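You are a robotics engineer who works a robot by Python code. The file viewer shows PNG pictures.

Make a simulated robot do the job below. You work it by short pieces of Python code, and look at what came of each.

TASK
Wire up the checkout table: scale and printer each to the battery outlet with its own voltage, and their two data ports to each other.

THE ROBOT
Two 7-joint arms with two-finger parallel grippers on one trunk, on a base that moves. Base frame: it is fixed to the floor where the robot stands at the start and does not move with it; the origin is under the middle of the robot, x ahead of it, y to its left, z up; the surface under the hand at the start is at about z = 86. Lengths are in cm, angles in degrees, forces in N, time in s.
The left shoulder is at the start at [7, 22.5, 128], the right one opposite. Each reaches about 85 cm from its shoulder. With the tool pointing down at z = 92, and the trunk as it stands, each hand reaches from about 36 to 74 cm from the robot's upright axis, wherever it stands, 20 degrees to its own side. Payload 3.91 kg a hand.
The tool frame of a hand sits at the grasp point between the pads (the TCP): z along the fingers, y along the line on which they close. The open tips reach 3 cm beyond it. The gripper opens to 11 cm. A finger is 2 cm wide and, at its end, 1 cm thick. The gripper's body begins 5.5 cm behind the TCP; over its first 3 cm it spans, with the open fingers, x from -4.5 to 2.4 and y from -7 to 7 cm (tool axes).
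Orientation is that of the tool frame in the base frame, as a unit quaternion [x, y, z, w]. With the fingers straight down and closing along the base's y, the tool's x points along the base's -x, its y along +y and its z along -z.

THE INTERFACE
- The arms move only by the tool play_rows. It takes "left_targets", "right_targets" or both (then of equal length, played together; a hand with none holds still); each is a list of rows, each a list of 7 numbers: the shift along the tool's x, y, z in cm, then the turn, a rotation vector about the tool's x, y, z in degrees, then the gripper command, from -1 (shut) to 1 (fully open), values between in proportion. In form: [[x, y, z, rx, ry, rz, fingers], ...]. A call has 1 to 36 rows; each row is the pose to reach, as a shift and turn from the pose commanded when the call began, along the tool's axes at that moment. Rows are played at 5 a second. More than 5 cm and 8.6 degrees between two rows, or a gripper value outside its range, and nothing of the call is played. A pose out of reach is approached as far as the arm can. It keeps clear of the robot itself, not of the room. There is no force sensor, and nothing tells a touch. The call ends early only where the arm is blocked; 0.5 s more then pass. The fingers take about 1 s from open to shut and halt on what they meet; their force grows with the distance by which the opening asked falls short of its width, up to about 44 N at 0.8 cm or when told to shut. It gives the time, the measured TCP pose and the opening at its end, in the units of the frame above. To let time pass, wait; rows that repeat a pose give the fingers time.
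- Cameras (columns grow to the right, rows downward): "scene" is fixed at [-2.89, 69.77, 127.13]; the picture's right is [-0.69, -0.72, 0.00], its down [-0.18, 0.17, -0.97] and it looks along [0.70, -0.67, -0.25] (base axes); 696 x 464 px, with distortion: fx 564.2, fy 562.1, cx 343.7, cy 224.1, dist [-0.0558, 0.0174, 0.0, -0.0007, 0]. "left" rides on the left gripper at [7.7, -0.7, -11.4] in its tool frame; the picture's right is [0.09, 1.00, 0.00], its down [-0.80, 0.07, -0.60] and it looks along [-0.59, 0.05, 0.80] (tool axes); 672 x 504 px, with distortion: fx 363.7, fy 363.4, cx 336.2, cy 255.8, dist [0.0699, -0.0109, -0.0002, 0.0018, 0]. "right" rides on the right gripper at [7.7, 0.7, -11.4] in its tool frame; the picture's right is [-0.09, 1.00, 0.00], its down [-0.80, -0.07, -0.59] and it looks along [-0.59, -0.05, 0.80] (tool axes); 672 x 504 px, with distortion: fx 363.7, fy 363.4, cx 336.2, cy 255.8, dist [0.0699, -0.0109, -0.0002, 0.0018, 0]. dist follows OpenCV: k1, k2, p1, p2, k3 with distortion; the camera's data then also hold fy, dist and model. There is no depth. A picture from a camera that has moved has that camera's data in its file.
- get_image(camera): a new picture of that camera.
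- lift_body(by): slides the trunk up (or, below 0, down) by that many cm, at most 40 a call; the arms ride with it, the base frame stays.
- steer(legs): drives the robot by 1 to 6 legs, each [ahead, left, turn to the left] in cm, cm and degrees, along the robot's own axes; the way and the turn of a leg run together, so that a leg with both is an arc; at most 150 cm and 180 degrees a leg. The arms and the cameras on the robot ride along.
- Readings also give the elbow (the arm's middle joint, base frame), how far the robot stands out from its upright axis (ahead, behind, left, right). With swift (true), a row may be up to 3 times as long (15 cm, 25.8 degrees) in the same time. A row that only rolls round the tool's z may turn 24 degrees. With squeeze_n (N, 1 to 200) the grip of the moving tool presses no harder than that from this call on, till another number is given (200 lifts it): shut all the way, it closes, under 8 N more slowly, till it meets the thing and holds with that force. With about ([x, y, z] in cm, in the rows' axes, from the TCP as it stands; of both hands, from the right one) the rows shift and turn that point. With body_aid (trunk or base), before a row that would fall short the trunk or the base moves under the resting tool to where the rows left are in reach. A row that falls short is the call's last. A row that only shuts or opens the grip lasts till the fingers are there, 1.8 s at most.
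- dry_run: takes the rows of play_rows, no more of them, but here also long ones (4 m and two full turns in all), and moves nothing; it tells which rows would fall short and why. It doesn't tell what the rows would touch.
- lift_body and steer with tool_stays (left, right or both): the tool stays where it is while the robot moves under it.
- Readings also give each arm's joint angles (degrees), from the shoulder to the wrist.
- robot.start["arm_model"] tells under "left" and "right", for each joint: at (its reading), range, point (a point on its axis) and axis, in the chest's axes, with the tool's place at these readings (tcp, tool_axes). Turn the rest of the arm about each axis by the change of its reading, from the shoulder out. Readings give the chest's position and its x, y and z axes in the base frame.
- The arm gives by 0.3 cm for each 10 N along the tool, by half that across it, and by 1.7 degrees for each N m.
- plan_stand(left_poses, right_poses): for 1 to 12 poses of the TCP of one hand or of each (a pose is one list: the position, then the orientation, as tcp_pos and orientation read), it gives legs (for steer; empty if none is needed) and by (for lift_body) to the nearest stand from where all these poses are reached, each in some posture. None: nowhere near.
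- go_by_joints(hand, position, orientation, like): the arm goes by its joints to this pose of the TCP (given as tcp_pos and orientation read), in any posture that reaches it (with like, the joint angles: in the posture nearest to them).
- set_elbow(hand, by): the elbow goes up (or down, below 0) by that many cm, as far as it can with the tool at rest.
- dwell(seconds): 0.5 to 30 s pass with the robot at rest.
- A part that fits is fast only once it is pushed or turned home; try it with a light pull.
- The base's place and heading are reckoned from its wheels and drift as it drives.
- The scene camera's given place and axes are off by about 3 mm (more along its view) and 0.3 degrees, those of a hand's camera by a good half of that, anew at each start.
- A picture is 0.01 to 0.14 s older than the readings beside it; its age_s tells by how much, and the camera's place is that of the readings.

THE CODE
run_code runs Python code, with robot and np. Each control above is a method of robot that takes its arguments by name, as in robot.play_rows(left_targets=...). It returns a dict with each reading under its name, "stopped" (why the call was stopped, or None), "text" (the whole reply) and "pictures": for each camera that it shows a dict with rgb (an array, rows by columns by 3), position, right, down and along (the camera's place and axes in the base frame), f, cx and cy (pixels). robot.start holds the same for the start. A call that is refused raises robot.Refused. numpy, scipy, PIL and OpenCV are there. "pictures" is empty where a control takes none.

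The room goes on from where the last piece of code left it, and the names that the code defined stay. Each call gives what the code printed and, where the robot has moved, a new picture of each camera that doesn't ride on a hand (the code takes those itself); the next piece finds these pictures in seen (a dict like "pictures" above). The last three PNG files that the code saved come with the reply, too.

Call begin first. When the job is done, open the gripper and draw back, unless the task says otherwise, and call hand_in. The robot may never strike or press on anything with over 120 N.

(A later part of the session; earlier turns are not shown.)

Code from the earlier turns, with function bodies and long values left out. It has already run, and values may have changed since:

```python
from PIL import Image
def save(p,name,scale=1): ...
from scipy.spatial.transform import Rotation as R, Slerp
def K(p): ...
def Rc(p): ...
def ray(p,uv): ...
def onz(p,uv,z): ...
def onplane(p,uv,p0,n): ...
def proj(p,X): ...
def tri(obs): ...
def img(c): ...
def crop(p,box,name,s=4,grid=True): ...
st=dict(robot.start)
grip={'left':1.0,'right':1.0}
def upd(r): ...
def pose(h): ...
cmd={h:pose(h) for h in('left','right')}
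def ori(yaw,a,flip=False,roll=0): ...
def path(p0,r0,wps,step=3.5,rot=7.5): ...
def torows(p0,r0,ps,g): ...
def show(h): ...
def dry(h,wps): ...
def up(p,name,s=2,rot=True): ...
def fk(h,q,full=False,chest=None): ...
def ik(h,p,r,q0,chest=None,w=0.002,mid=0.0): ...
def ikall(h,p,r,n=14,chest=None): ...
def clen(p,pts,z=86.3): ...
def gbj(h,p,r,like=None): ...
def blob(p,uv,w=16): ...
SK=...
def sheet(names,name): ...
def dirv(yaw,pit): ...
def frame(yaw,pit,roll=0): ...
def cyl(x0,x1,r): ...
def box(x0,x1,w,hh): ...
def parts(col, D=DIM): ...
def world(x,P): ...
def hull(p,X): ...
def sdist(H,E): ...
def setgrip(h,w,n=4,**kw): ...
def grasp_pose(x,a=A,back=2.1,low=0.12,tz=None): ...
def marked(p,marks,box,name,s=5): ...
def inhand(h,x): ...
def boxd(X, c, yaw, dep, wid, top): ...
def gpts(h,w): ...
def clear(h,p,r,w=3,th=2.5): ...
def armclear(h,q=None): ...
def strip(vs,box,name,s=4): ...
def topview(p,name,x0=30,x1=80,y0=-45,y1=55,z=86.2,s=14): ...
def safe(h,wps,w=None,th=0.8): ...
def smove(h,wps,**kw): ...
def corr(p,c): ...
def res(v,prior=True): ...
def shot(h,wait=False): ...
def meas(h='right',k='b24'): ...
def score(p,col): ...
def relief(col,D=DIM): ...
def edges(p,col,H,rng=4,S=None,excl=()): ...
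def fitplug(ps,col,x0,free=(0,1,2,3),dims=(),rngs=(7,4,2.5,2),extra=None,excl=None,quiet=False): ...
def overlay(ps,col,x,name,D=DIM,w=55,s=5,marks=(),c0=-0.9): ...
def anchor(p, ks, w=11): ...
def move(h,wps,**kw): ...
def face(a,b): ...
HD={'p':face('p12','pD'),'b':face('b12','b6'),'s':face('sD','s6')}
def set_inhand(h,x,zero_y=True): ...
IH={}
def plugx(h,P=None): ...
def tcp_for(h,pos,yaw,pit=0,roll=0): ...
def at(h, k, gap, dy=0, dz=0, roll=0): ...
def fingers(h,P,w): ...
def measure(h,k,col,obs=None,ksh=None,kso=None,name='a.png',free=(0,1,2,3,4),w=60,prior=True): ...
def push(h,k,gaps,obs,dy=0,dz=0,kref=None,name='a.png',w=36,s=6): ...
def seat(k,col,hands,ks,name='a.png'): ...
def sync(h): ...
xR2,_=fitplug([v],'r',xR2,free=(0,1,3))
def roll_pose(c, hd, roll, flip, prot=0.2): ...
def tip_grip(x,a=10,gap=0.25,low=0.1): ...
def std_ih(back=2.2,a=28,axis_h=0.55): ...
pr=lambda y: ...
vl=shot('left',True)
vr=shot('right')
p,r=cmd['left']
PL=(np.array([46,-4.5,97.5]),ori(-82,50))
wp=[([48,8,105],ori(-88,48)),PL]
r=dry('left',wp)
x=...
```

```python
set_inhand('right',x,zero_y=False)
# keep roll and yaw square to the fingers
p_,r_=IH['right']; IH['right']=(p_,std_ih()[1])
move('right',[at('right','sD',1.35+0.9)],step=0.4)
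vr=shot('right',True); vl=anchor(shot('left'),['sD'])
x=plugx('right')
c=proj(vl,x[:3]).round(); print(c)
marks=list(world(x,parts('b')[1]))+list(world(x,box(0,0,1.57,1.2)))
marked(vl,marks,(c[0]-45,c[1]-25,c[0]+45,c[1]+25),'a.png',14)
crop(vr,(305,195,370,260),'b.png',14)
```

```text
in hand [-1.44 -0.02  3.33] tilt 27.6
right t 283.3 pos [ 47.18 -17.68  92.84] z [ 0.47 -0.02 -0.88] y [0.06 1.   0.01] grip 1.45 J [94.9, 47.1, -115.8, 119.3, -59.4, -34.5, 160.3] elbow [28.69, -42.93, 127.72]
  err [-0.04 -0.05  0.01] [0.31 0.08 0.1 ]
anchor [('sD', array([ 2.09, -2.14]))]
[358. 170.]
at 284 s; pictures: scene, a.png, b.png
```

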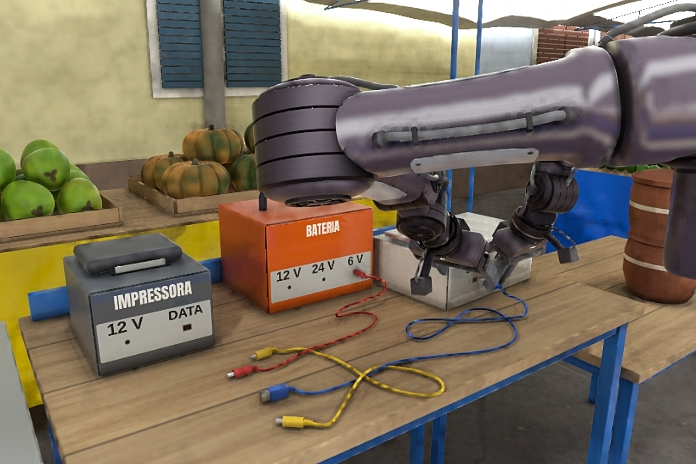

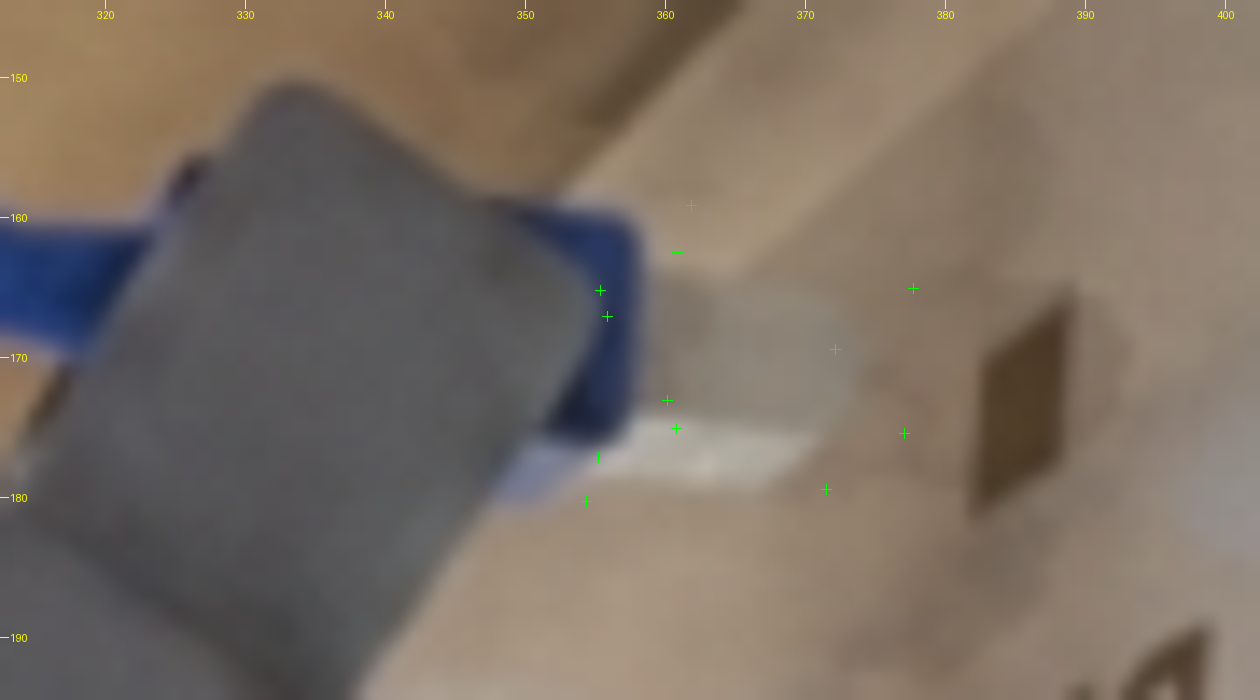

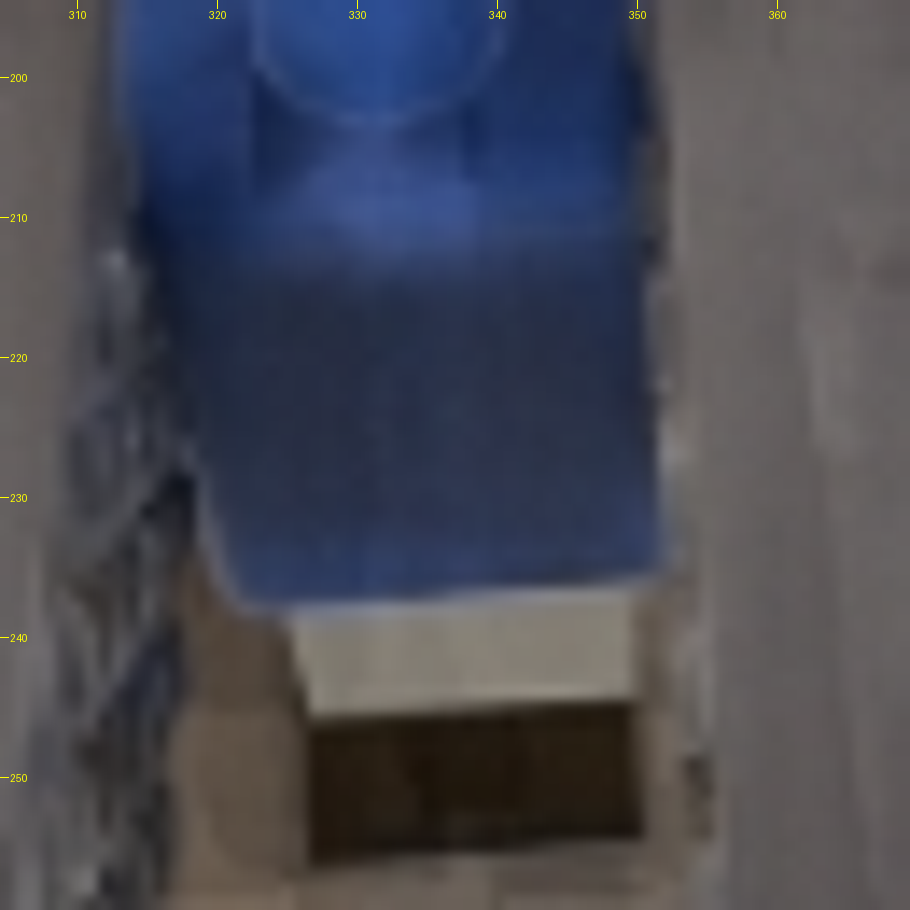

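```python
def nudge(h,k,along=0,left=0,up=0):
    x=plugx(h); hd=HD[k[0]]; d=dirv(hd,0)*along+dirv(hd+90,0)*left+[0,0,up]
    IH[h]=(IH[h][0]+cmd[h][1].inv().apply(d),IH[h][1])
nudge('right','sD',-0.25,0.04,0.1)
def push(h,k,gaps,obs,dy=0,dz=0,name='a.png',w=36,s=6,cy=222):
    vs=[];hs=[]
    for g in gaps:
        move(h,[at(h,k,g,dy,dz)],step=0.15,quiet=True); v=shot(h,True); o=shot(obs) if obs else v
        e=pose(h)[0]-cmd[h][0]; hd=HD[k[0]]
        print('gap',g,'lag along,left,up',np.array([e@dirv(hd,0),e@dirv(hd+90,0),e[2]]),'rot',np.degrees((pose(h)[1]*cmd[h][1].inv()).as_rotvec()),'grip',st[h+'_grip_width'])
        if not vs: c=proj(o,SK[k]-dirv(hd,0)*0.8).round()
        vs.append(np.array(crop(o,(c[0]-w,c[1]-w,c[0]+w,c[1]+w),name,s))); hs.append(np.array(crop(v,(336-w,cy-w,336+w,cy+w),name,s)))
    Image.fromarray(np.vstack([np.hstack(vs),np.hstack(hs)])).save(name)
push('right','sD',[1.5,1.2,0.9,0.6],'left')
```

```text
gap 1.5 lag along,left,up [-0.03  0.18  0.03] rot [0.31 0.08 0.1 ] grip 1.45
gap 1.2 lag along,left,up [-0.07  0.09  0.05] rot [0.31 0.08 0.1 ] grip 1.45
gap 0.9 lag along,left,up [-0.09  0.04  0.03] rot [0.28 0.2  0.21] grip 1.45
gap 0.6 lag along,left,up [-0.09  0.09  0.23] rot [0.2  0.34 0.07] grip 1.45
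at 290 s; pictures: scene, a.png
```

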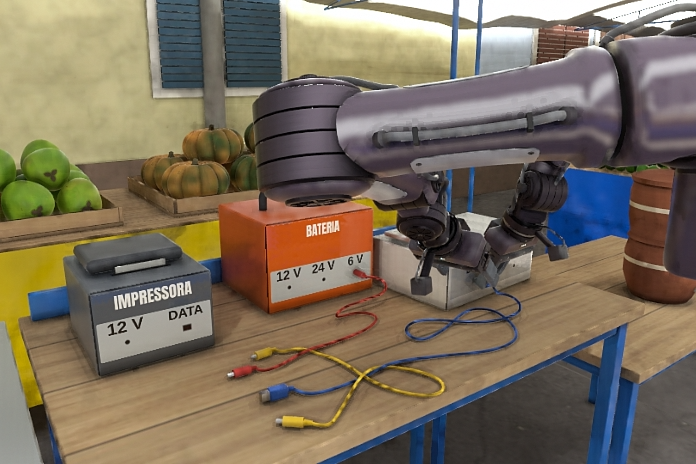

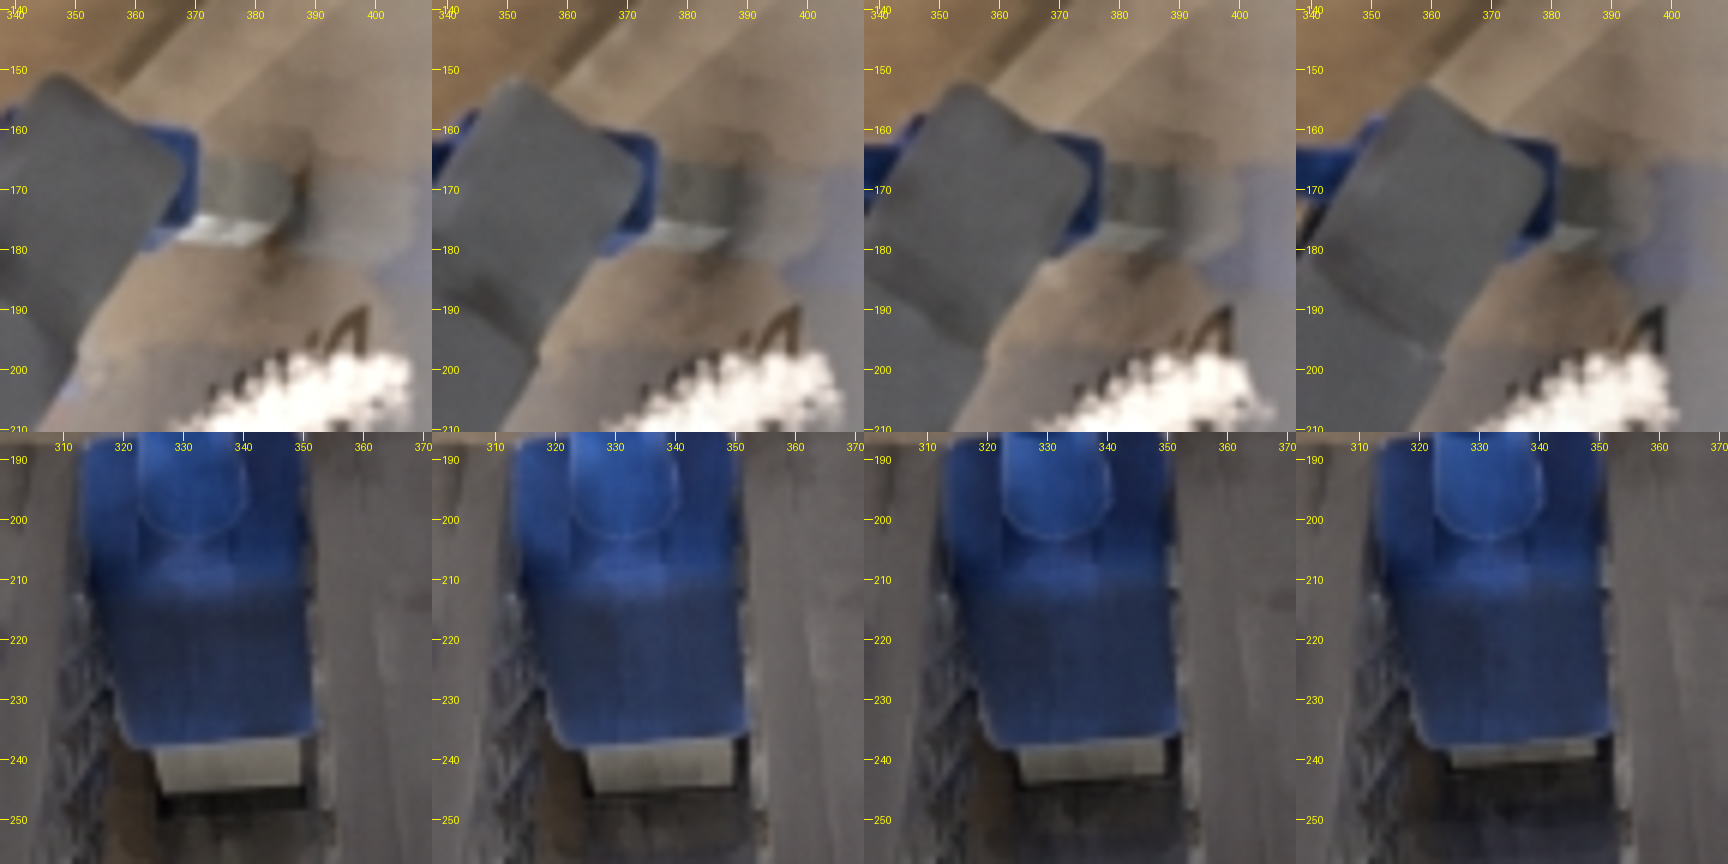

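```python
push('right','sD',[0.3,0.0,-0.25,-0.5],'left',dy=0.03,dz=0.06)
```

```text
gap 0.3 lag along,left,up [-0.21  0.08 -0.05] rot [0.21 0.45 0.07] grip 1.45
gap 0.0 lag along,left,up [-0.54  0.01  0.09] rot [0.07 0.56 0.15] grip 1.45
gap -0.25 lag along,left,up [-0.54  0.12 -0.04] rot [0.18 0.56 0.18] grip 1.45
gap -0.5 lag along,left,up [-0.62  0.08 -0.05] rot [0.19 0.67 0.18] grip 1.45
at 295 s; pictures: scene, a.png
```

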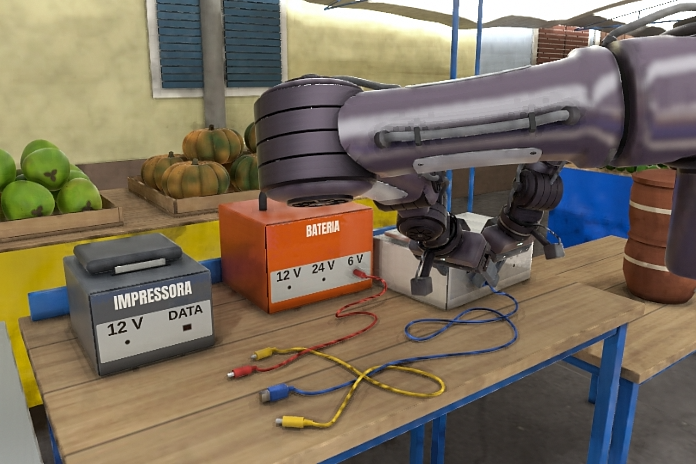

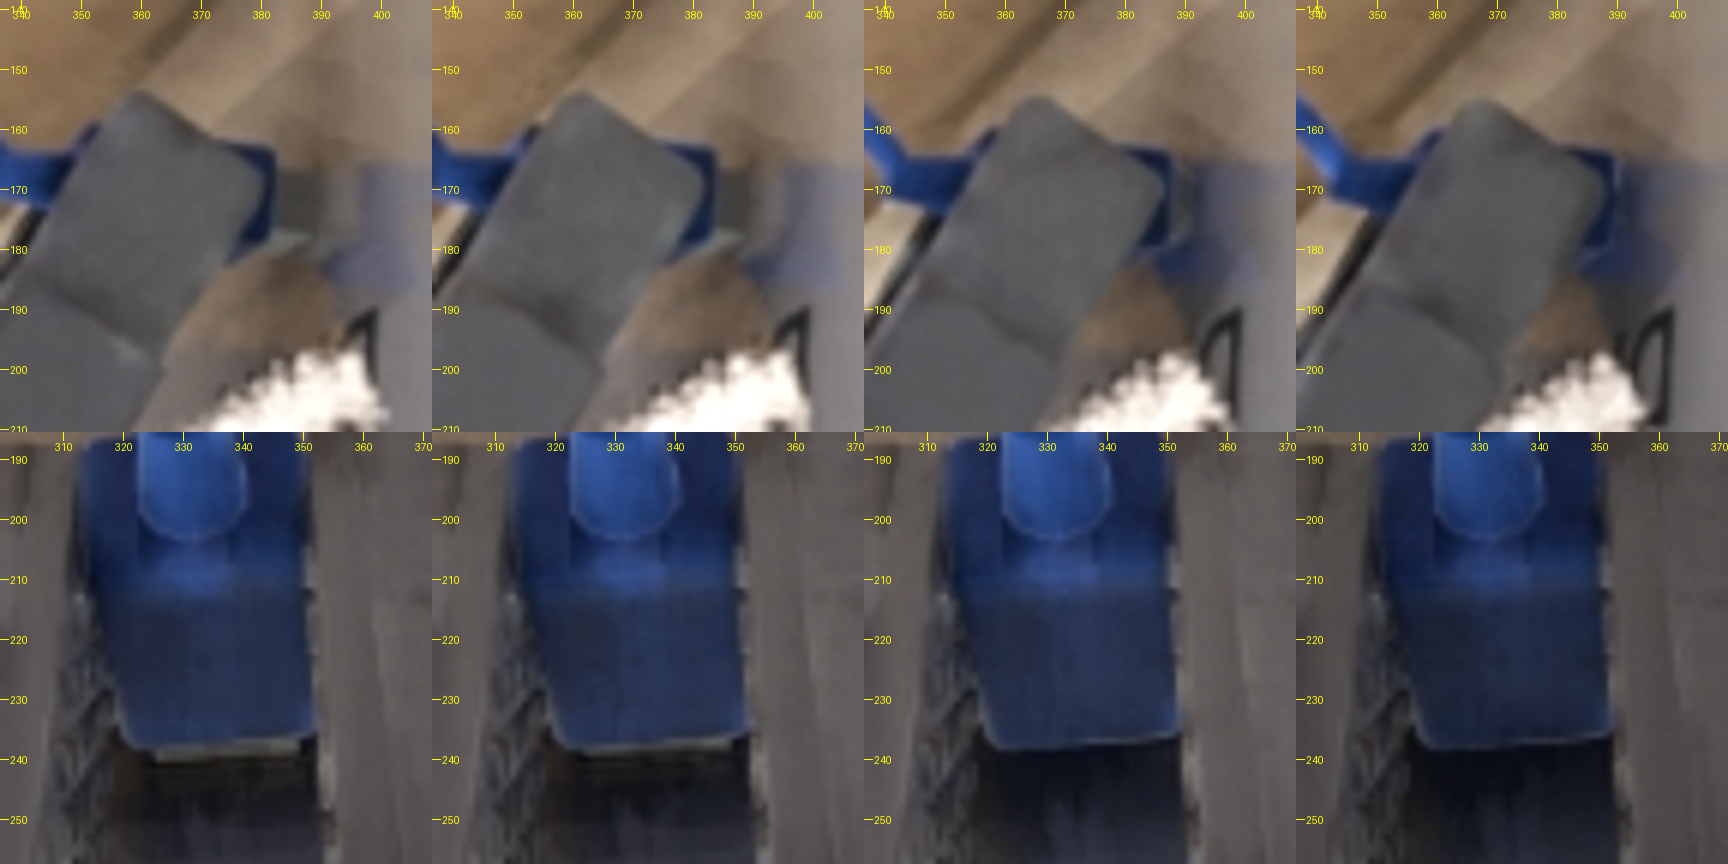

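```python
push('right','sD',[-0.7,-0.9,-0.1,0.15],'left',dy=0.03,dz=0.06)
```

```text
gap -0.7 lag along,left,up [-0.81  0.08 -0.04] rot [0.05 0.68 0.26] grip 1.45
gap -0.9 lag along,left,up [-0.99  0.09 -0.03] rot [0.03 1.04 0.37] grip 1.45
gap -0.1 lag along,left,up [-0.22  0.09 -0.07] rot [0.2  0.31 0.07] grip 1.45
gap 0.15 lag along,left,up [ 0.02  0.09 -0.09] rot [ 0.11 -0.02 -0.07] grip 1.45
at 300 s; pictures: scene, a.png
```

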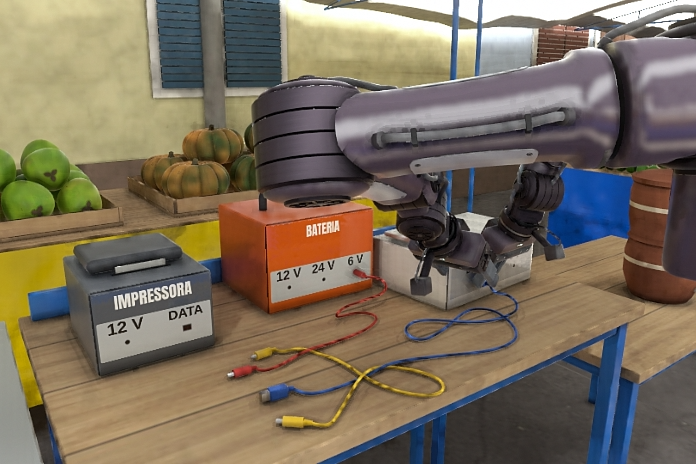

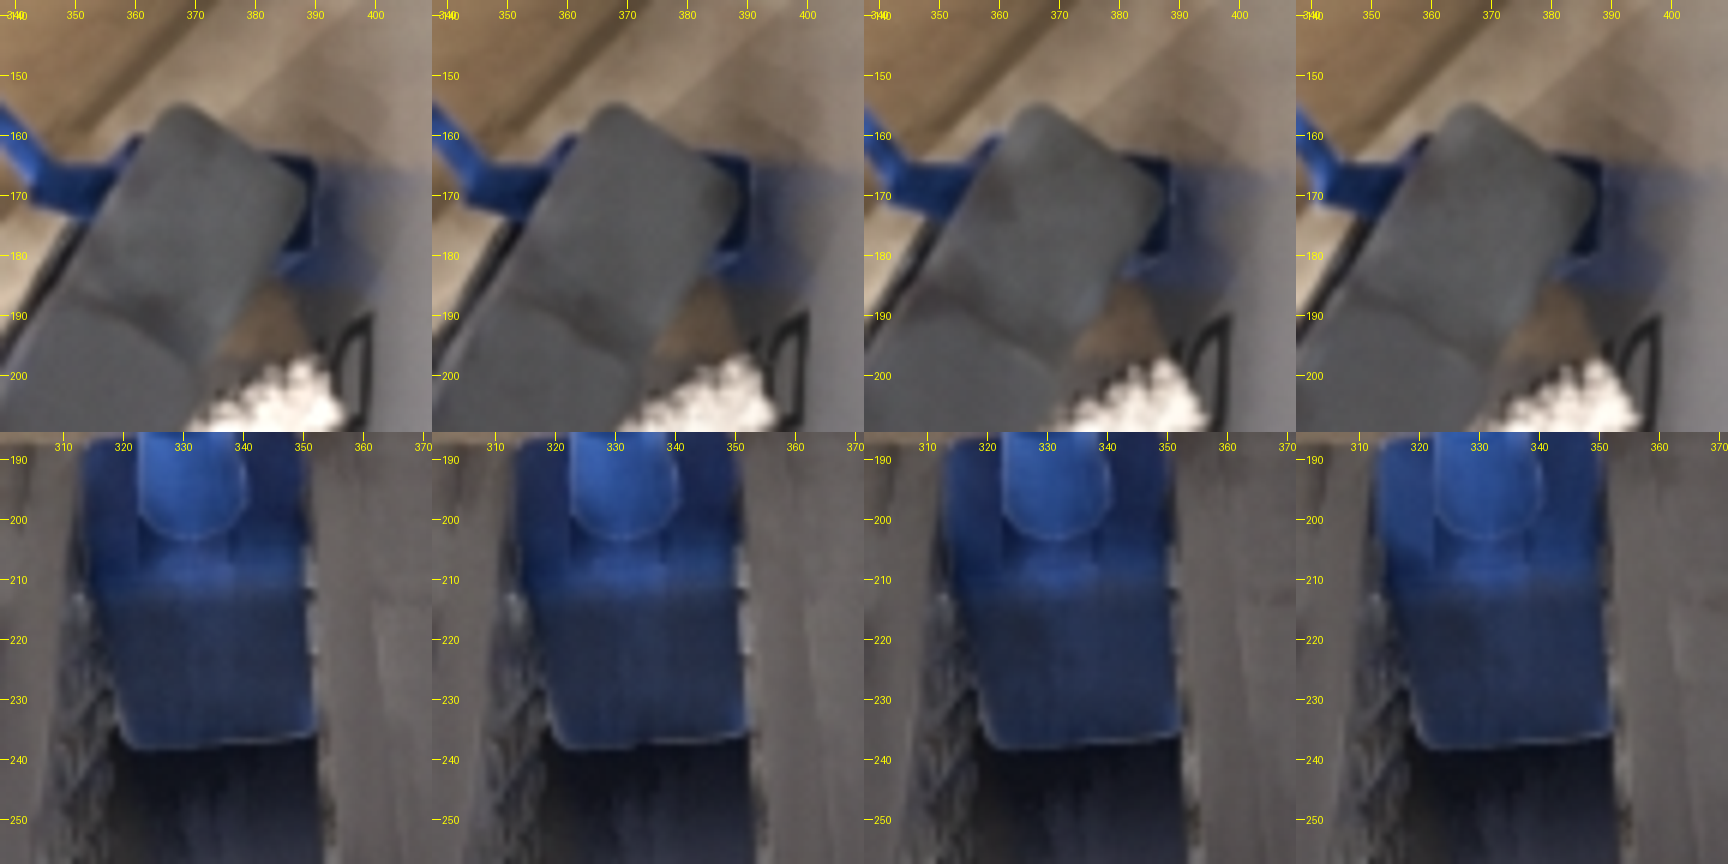

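```python
push('right','sD',[0.32,-0.6,0.05],'left',dy=0.05,dz=0.03,name='b.png')
setgrip('right',3.0,4)
p,r=cmd['right']; move('right',[(p+r.apply([0,0,-6]),r)],step=1.2)
vl=shot('left',True); vr=anchor(shot('right'),['s6'])
x=np.r_[SK['sD'],HD['s'],0,0]; overlay([vl,vr],'b',x,'a.png',w=45,s=8)
```

```text
gap 0.32 lag along,left,up [ 0.18  0.07 -0.07] rot [ 0.02 -0.27 -0.21] grip 1.45
gap -0.6 lag along,left,up [-0.71  0.07 -0.02] rot [0.1  0.45 0.04] grip 1.45
gap 0.05 lag along,left,up [-0.08  0.08 -0.06] rot [ 0.11  0.09 -0.07] grip 1.45
right grip 2.95
right t 307.8 pos [ 46.84 -17.46  98.09] z [ 0.47 -0.03 -0.88] y [0.06 1.   0.  ] grip 2.95 J [102.1, 48.3, -112.4, 124.1, -68.0, -28.1, 166.3] elbow [28.23, -43.5, 130.13]
  err [-0.02  0.14  0.03] [ 0.22 -0.02 -0.04]
anchor [('s6', array([4.25, 0.28]))]
at 308 s; pictures: scene, b.png, a.png
```

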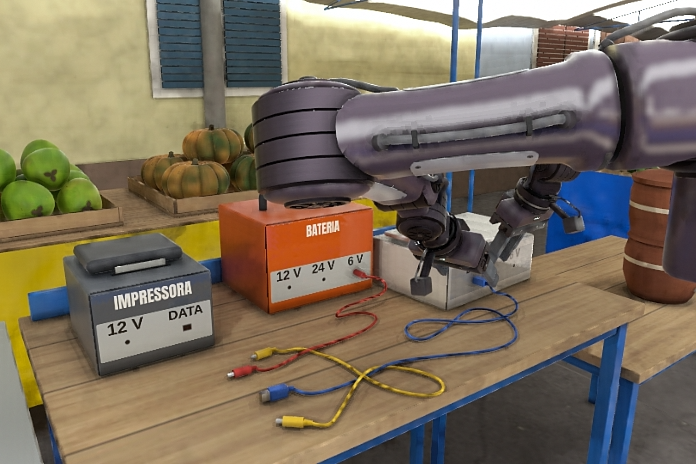

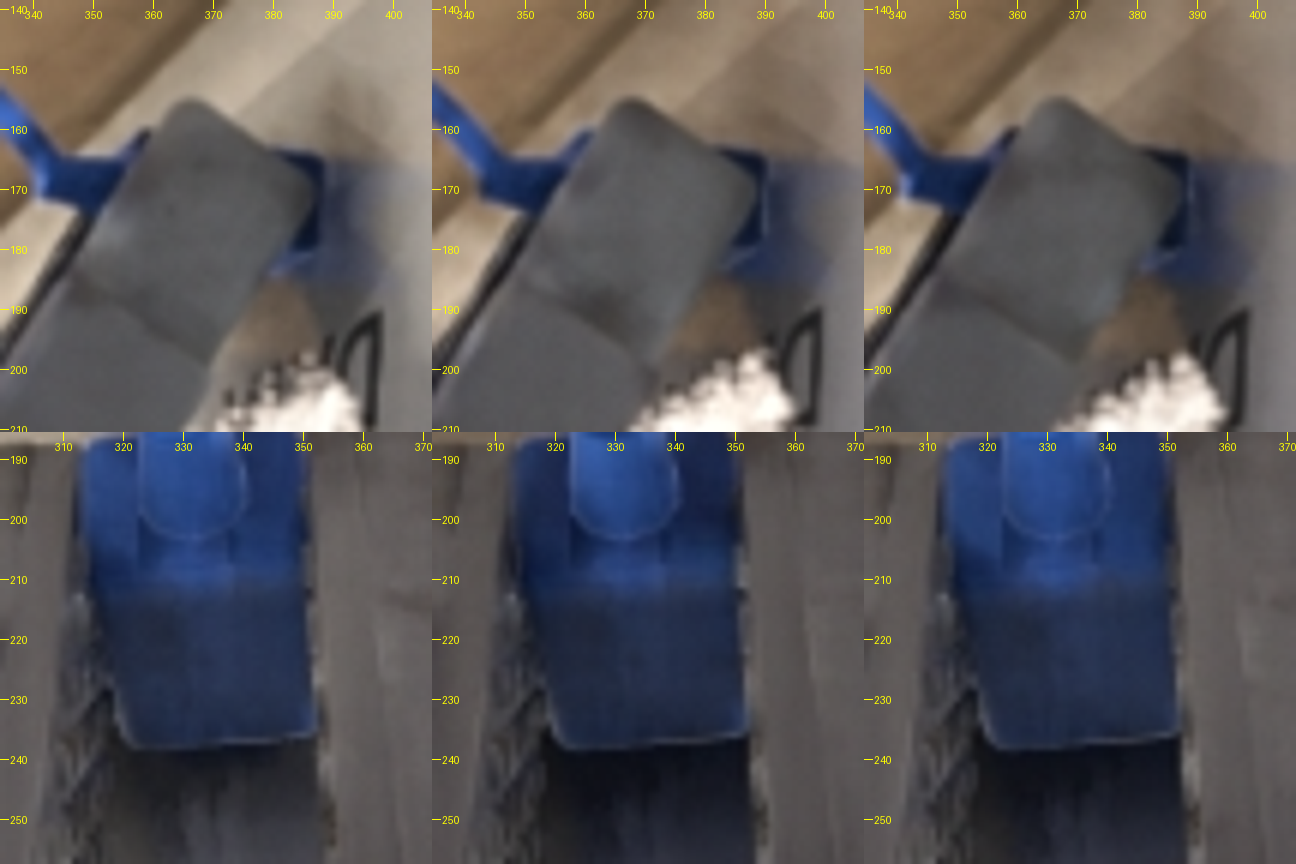

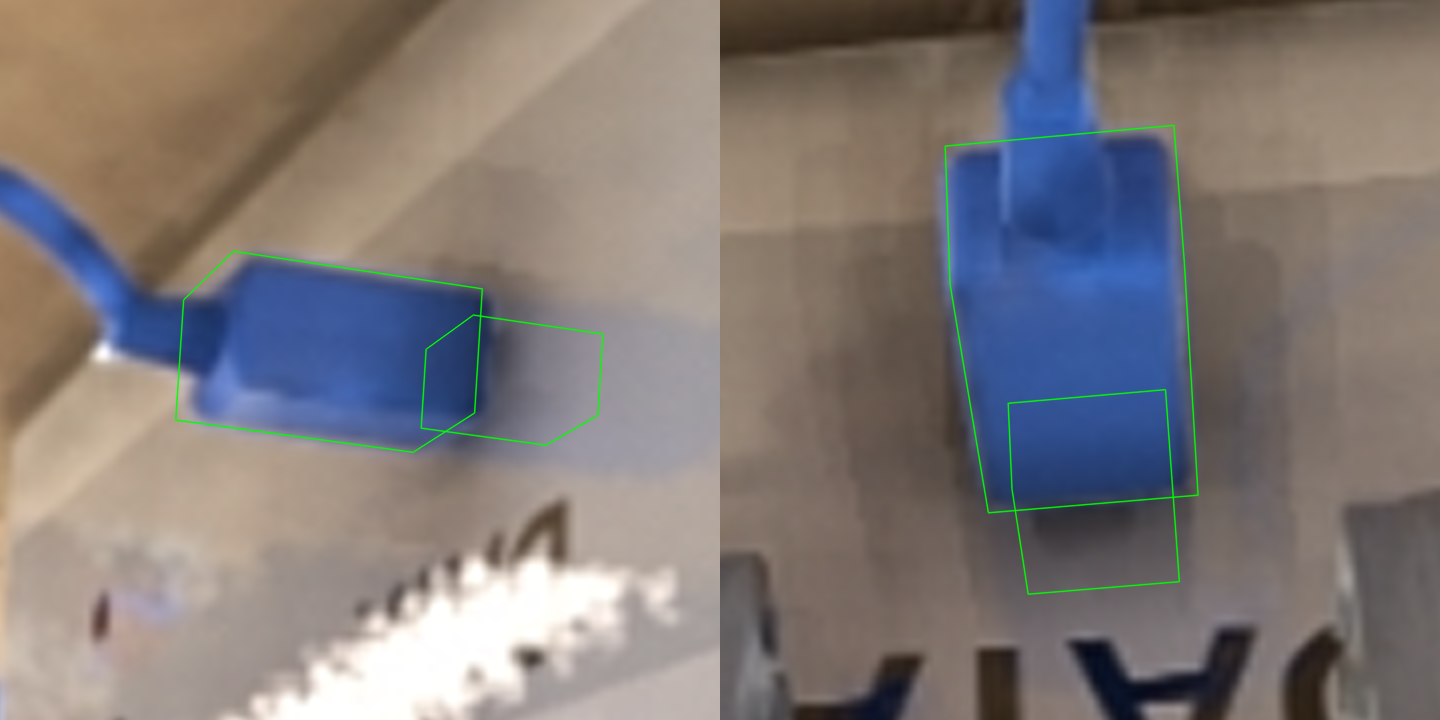

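```python
smove('right',[([45,-20,104],ori(0,28)),([46,-22,116],ori(18,28,roll=18))],step=2.5,quiet=True)
gp,gr=tip_grip(xR2,a=5,gap=0.22); print(gp,clear('left',gp,gr))
grip['left']=2.4/11*2-1
smove('left',[([49,8,102],ori(-88,45)),([57,28,98],ori(-98,15)),(gp+[0,0,3],gr)],step=2.5)
sync('left')
v=shot('left',True); v['side']=1
xR2,_=fitplug([v],'r',xR2,free=(0,1,3)); overlay([v],'r',xR2,'a.png',w=90)
```

```text
[60.17 32.84 89.18] {}
left t 315.3 pos [60.17 32.93 92.35] z [-0.01 -0.08 -1.  ] y [ 0.99 -0.17  0.  ] grip 2.43 J [97.5, 34.7, -126.0, 58.4, -63.3, 26.0, 17.4] elbow [32.64, 38.35, 128.91]
  err [0.   0.09 0.17] [ 0.11 -0.12 -0.02]
sync [0.01 0.05 0.14] [ 0.06 -0.23  0.  ]
fit [59.93 31.41 86.6  80.45  0.    0.  ] {} n [65] med 0.13
at 321 s; pictures: scene, a.png
```

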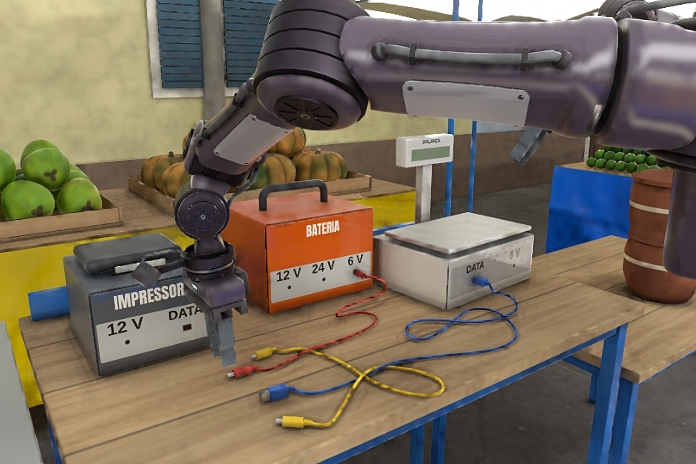

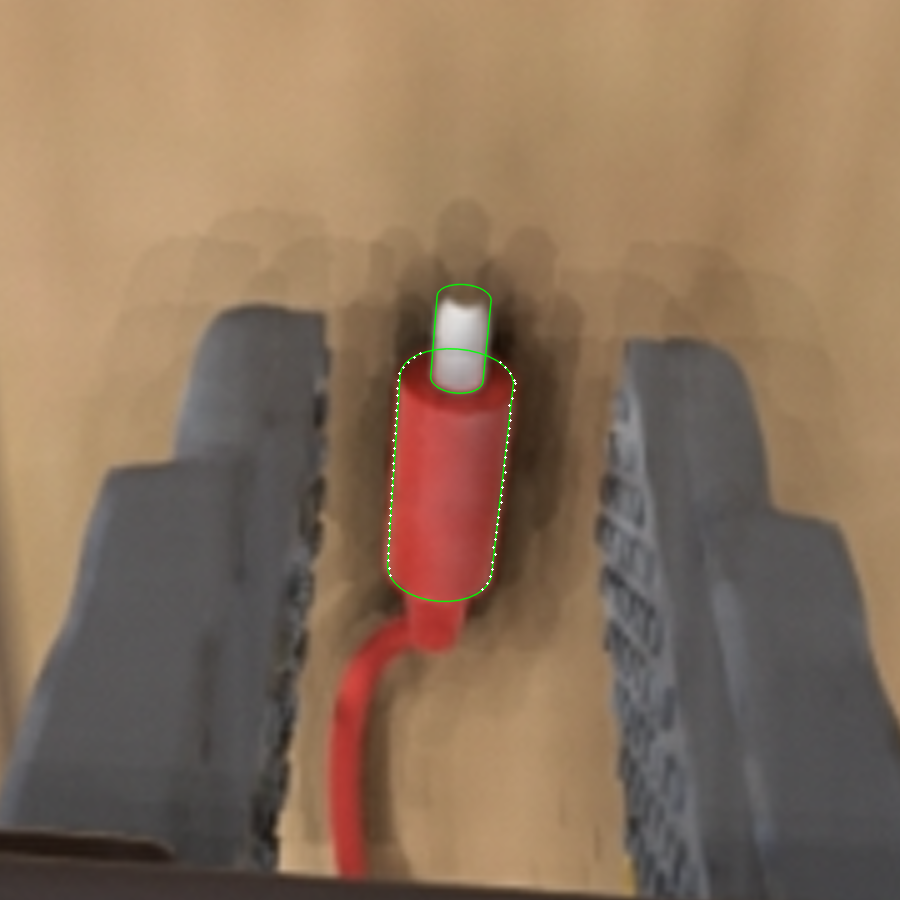

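```python
gp,gr=tip_grip(xR2,a=5,gap=0.17)
move('left',[(gp+[0,0,1.3],gr)],step=1,quiet=True); move('left',[(gp,gr)],step=0.4)
v1=shot('left',True)
setgrip('left',0,6,squeeze_n=35)
v2=shot('left')
IH['left']=(gr.inv().apply(xR2[:3]-gp),gr.inv()*R.from_matrix(frame(xR2[3],0,90)))
move('left',[(gp+[-0.3,-1,4],gr)],step=1.0)
v3=shot('left',True); strip([v1,v2,v3],(270,150,400,290),'a.png')
```

```text
left t 322.6 pos [60.31 32.65 89.22] z [-0.01 -0.09 -1.  ] y [ 0.99 -0.16  0.  ] grip 2.43 J [93.0, 33.1, -125.5, 55.2, -60.6, 25.3, 17.8] elbow [32.91, 37.53, 126.67]
  err [ 0.14 -0.17  0.04] [ 0.04 -0.01  0.13]
left grip 0.4
left t 326.9 pos [59.89 31.79 93.15] z [-0.02 -0.08 -1.  ] y [ 0.99 -0.16 -0.  ] grip 0.4 J [98.0, 34.9, -124.0, 60.2, -65.3, 24.6, 18.7] elbow [32.53, 38.28, 128.91]
  err [ 0.02 -0.03 -0.03] [0.22 0.14 0.21]
at 327 s; pictures: scene, a.png
```

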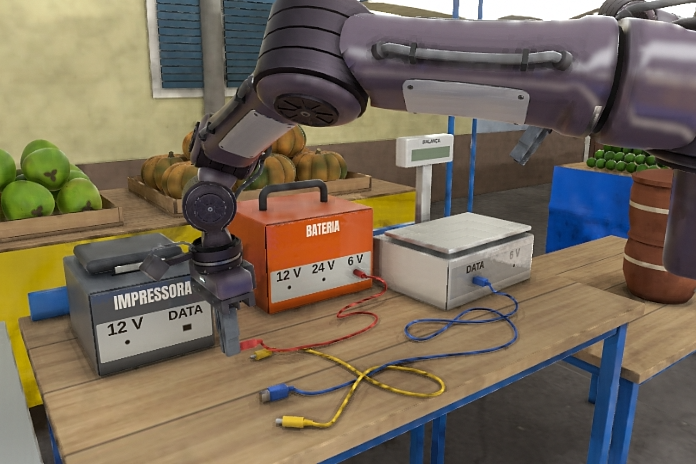

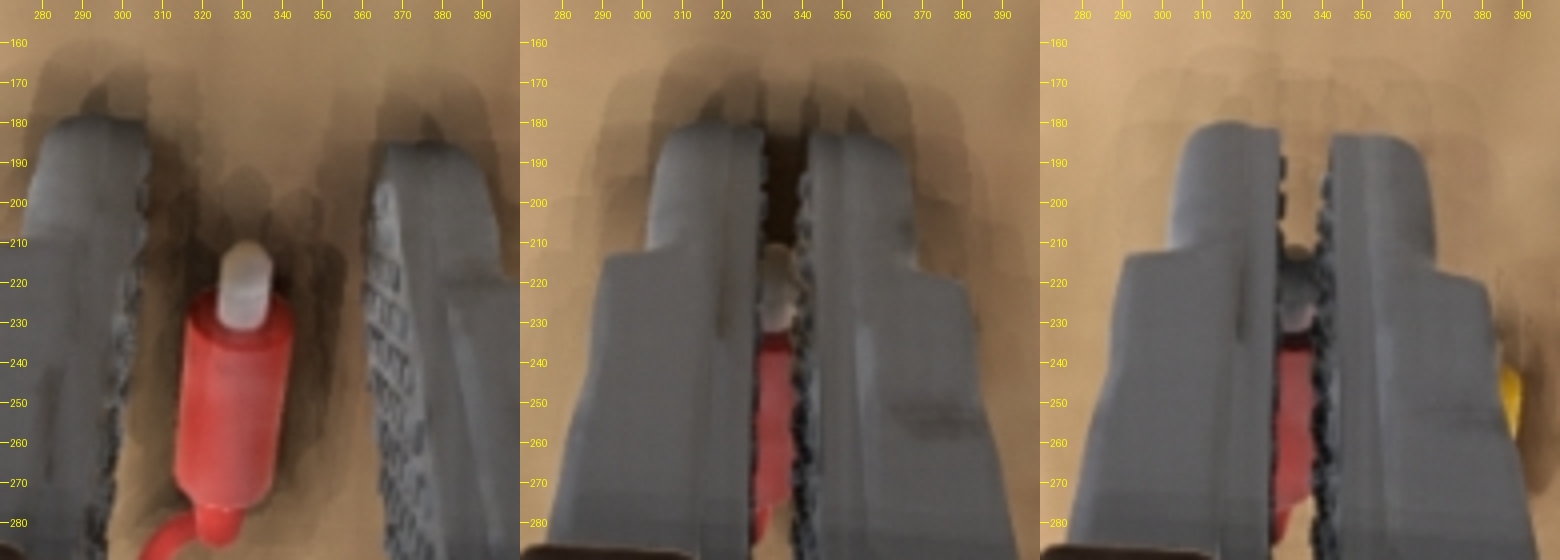

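```python
HP=([51,1,115],25,0,42)
wp=[tcp_for('left',[57,26,100],70,0,80),tcp_for('left',[54,15,110],50,0,60),tcp_for('left',*HP)]
r=dry('left',wp); smove('left',wp,step=2,rot=5); sync('left')
x=plugx('left'); x0=x.copy(); print(x)
IH['right']=std_ih(back=2.25,axis_h=0.8)
B_=tcp_for('right',x[:3],*x[3:]); pre=(B_[0]+B_[1].apply([0,0,-5]),B_[1])
grip['right']=3.2/11*2-1
r=dry('right',[pre])
smove('right',[pre],step=2,rot=5); sync('right')
vr=shot('right',True); vl=shot('left')
pr=lambda y:np.r_[(y[:3]-x0[:3])/0.06,(y[3:5]-x0[3:5])/1.0]
x,_=fitplug([vr],'r',x0,free=(0,1,2,3,4),extra=pr,rngs=(6,3,2))
overlay([vr,vl],'r',x,'a.png',w=75)
```

```text
every row is in reach
left t 332.4 pos [ 51.5    3.27 116.6 ] z [ 0.23 -0.71 -0.66] y [ 0.28 -0.6   0.75] grip 0.4 J [113.0, 50.6, -104.3, 111.3, -37.7, 18.9, 7.5] elbow [26.12, 44.59, 134.17]
  err [ 0.02 -0.07 -0.12] [-0.22  0.    0.09]
sync [ 0.1  -0.16 -0.07] [-0.22  0.    0.09]
[ 51.1    0.83 114.94  25.09  -0.09  41.8 ]
every row is in reach
right t 340.1 pos [ 48.37  -5.39 119.98] z [ 0.18  0.73 -0.66] y [-0.31  0.68  0.67] grip 3.16 J [110.0, 56.9, -92.7, 114.9, -46.9, 24.8, 151.7] elbow [24.03, -46.34, 132.78]
  err [0.   0.01 0.01] [-0.05  0.07 -0.27]
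sync [0.02 0.   0.04] [ 0.01  0.01 -0.26]
fit [ 51.07   0.97 114.99  25.82   0.03  41.8 ] {} n [67] med 0.13
at 345 s; pictures: scene, a.png
```

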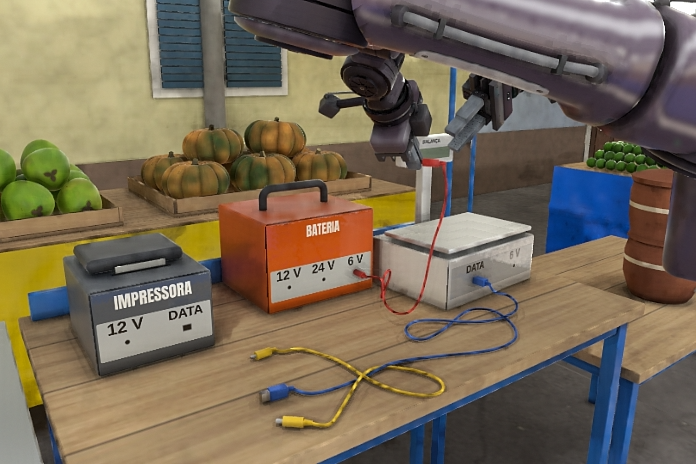

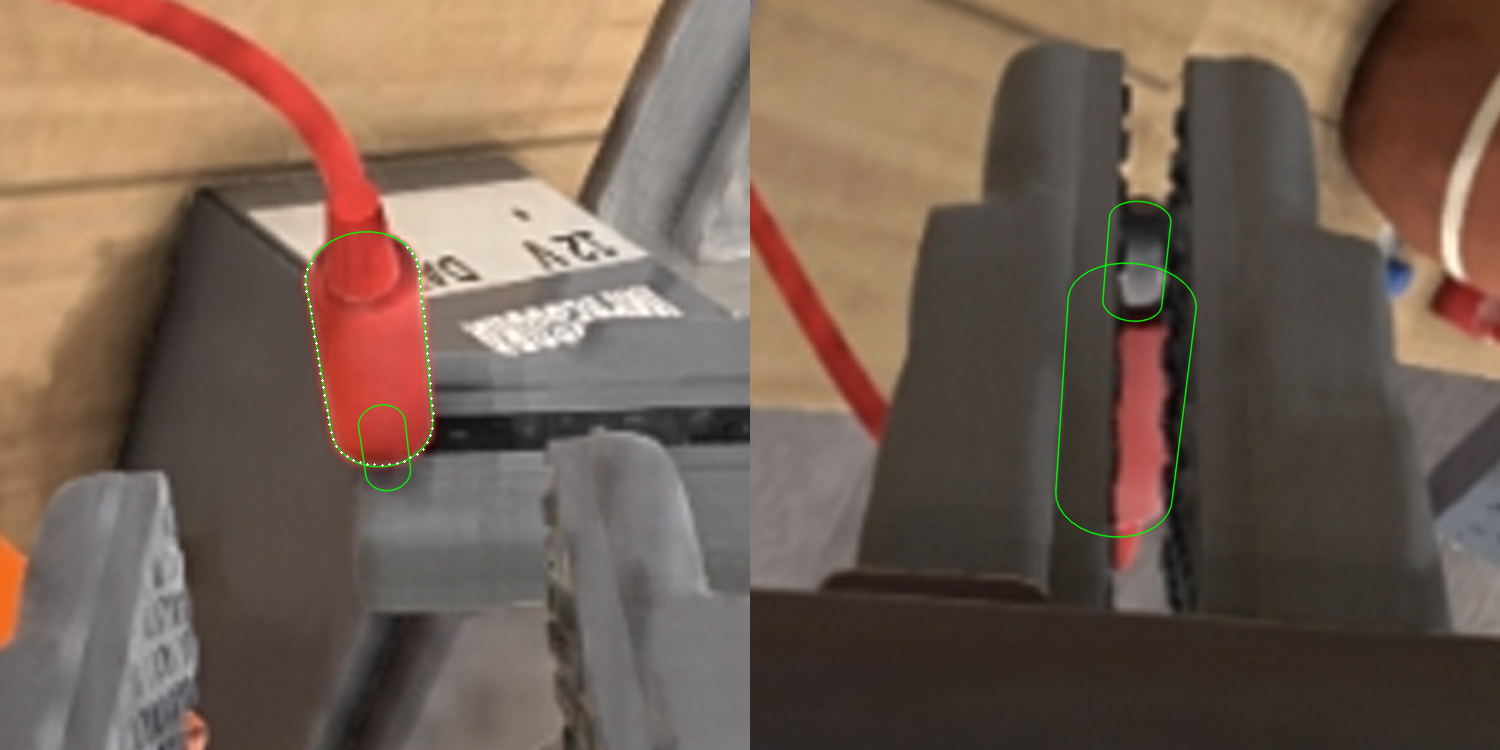

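```python
B_=tcp_for('right',x[:3],*x[3:])
move('right',[(B_[0]+B_[1].apply([0,0,-2]),B_[1])],step=1,quiet=True); move('right',[B_],step=0.5)
vb=shot('right',True)
setgrip('right',0,6,squeeze_n=200)
assert 0.95<st['right_grip_width']<1.25
setgrip('left',3.0,4,squeeze_n=200)
p,r=cmd['left']; move('left',[(p+r.apply([0,0,-4]),r)],step=1.0,quiet=True)
grip['left']=8/11*2-1
move('left',[(p+r.apply([-1,0,-6]),r)],step=1.0,quiet=True); upd(robot.dwell(seconds=0.6))
vl=shot('left',True); vr=shot('right'); x=plugx('right')
overlay([vb,vr,vl],'r',x,'a.png',w=55,s=5,c0=-0.5)
```

```text
right t 347.7 pos [ 49.29  -1.57 116.76] z [ 0.16  0.74 -0.66] y [-0.33  0.67  0.67] grip 3.16 J [105.5, 50.7, -94.7, 112.7, -42.4, 19.7, 150.8] elbow [27.02, -44.27, 132.03]
  err [0.05 0.06 0.04] [ 0.21 -0.03  0.21]
right grip 1.1
left grip 3.0
at 355 s; pictures: scene, a.png
```

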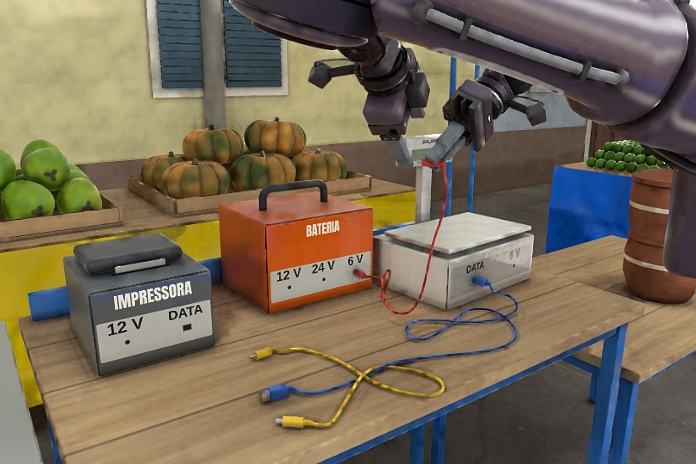

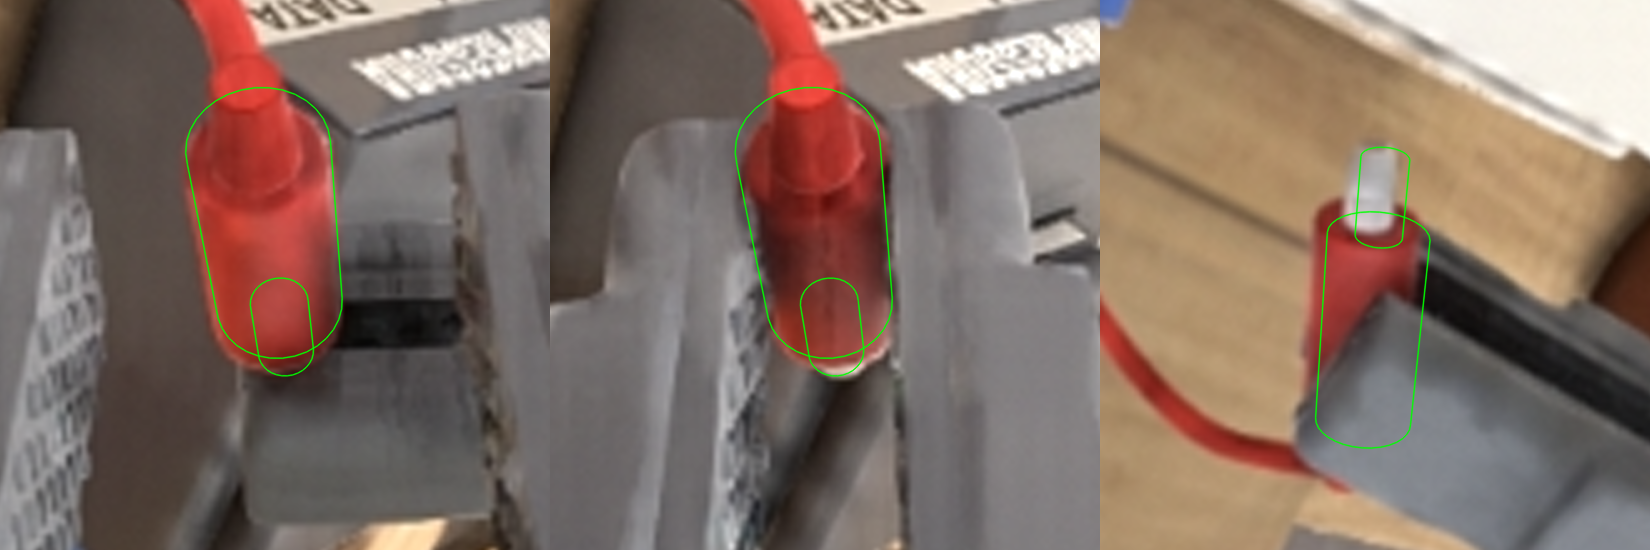

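```python
smove('left',[([50,16,118],ori(-100,42))],step=2.5,quiet=True)
wp=[tcp_for('right',[47,-5,110],15,0,20),tcp_for('right',[44,-14,102],8,0,5),tcp_for('right',[43.5,-24,95.5],0,0,0),tcp_for('right',[44.5,-30,92.5],-3.7,0,0),at('right','s6',2.9)]
r=dry('right',wp)
if 'every row' in r['text']:
    smove('right',wp[:3],step=1.6,rot=5); print(armclear('right'))
topview(img('scene'),'a.png')
```

```text
every row is in reach
right t 363.0 pos [ 40.67 -23.88  97.8 ] z [ 0.47  0.01 -0.88] y [-0.01  1.    0.01] grip 1.1 J [104.0, 72.2, -117.2, 137.3, -62.3, -31.7, 147.8] elbow [17.91, -50.59, 128.71]
  err [-0.05  0.12 -0.02] [ 0.39 -0.13  0.33]
{'printer': 60.9, 'lid': 63.8, 'battery': 37.8, 'handle': 43.9, 'scale': 20.2, 'pole': 37.9}
at 363 s; pictures: scene, a.png
```

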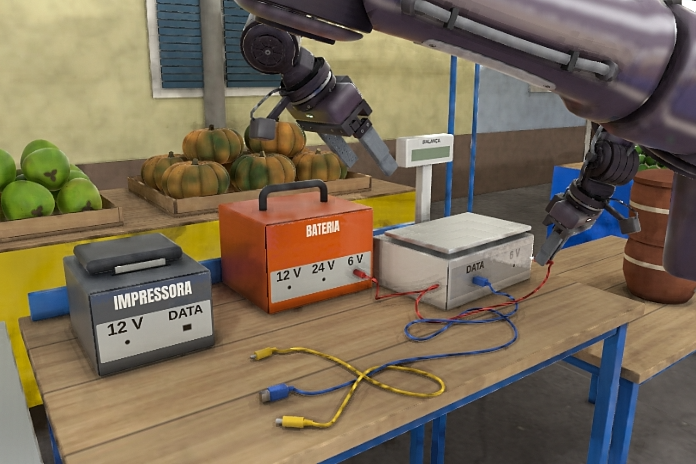

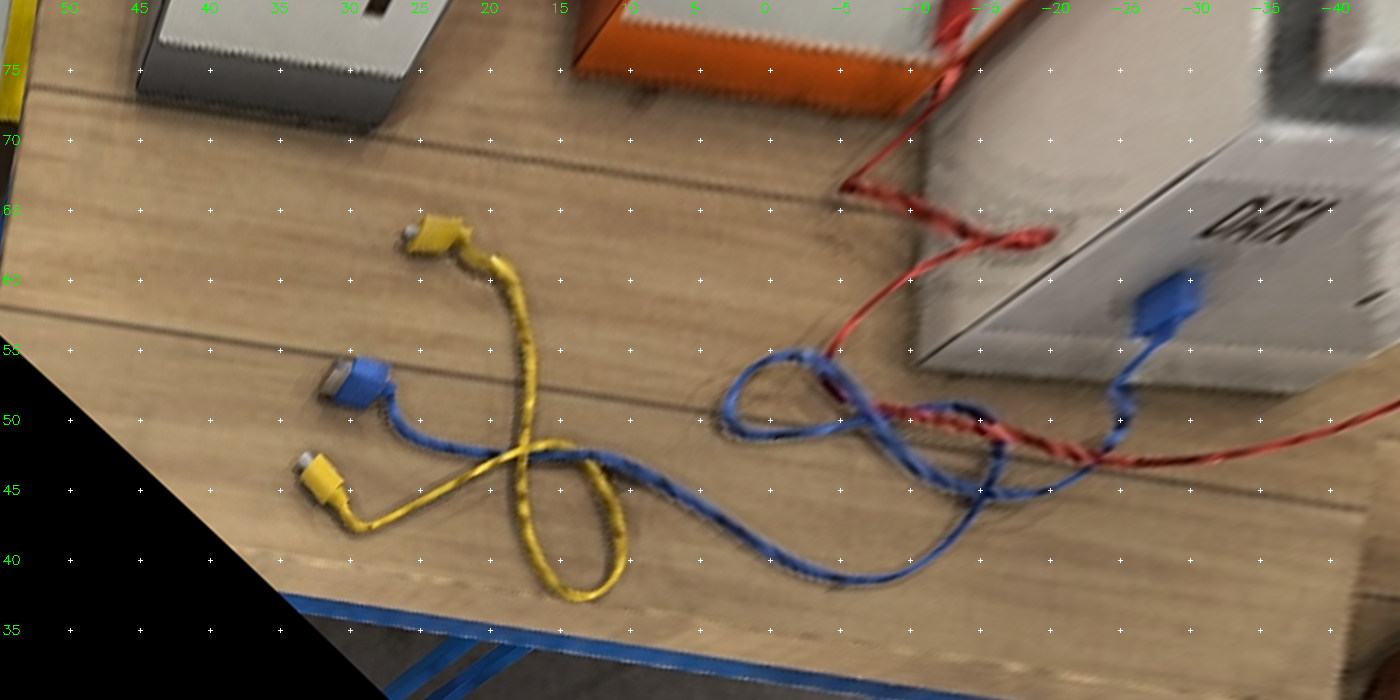

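```python
smove('right',wp[3:],step=1.2,rot=5); print(armclear('right'))
PL=(np.array([45,-16.5,98]),ori(-82,50)); print(clear('left',*PL,w=8))
wl=[([46,0,105],ori(-88,48)),PL]
r=dry('left',wl)
if 'every row' in r['text']:
    smove('left',wl,step=2.5,rot=6); print(armclear('left'))
    x,e=measure('right','s6','r','left')
```

```text
right t 365.6 pos [ 45.82 -30.4   92.82] z [ 0.47 -0.03 -0.88] y [0.06 1.   0.  ] grip 1.1 J [95.8, 75.7, -119.1, 121.7, -47.0, -30.2, 129.0] elbow [16.28, -51.05, 127.05]
  err [ 0.02  0.09 -0.06] [0.12 0.2  0.4 ]
{'printer': 61.9, 'lid': 64.8, 'battery': 34.8, 'handle': 41.5, 'scale': 12.8, 'pole': 32.4}
{}
every row is in reach
left t 370.1 pos [ 45.09 -16.39  97.69] z [ 0.11 -0.75 -0.65] y [0.99 0.14 0.  ] grip 8.0 J [79.5, 19.8, -100.4, 97.2, -27.7, -4.1, 77.8] elbow [35.33, 30.75, 121.77]
  err [ 0.09  0.11 -0.31] [ 0.4  -0.09  0.19]
{'printer': 32.0, 'lid': 34.9, 'battery': 23.5, 'handle': 28.9, 'scale': 11.6, 'pole': 30.4}
anchor [('s6', array([ 0.17, -1.31]))]
anchor [('s6', array([-0.86, -2.07]))]
fit [ 48.74 -30.68  90.47  -3.89  -0.14   0.  ] {} n [65, 9] med 0.52
tip along,left,up [-1.78  0.   -0.1 ] yaw err -0.2 pitch -0.1 roll 0.0
at 371 s; pictures: scene, a.png
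```

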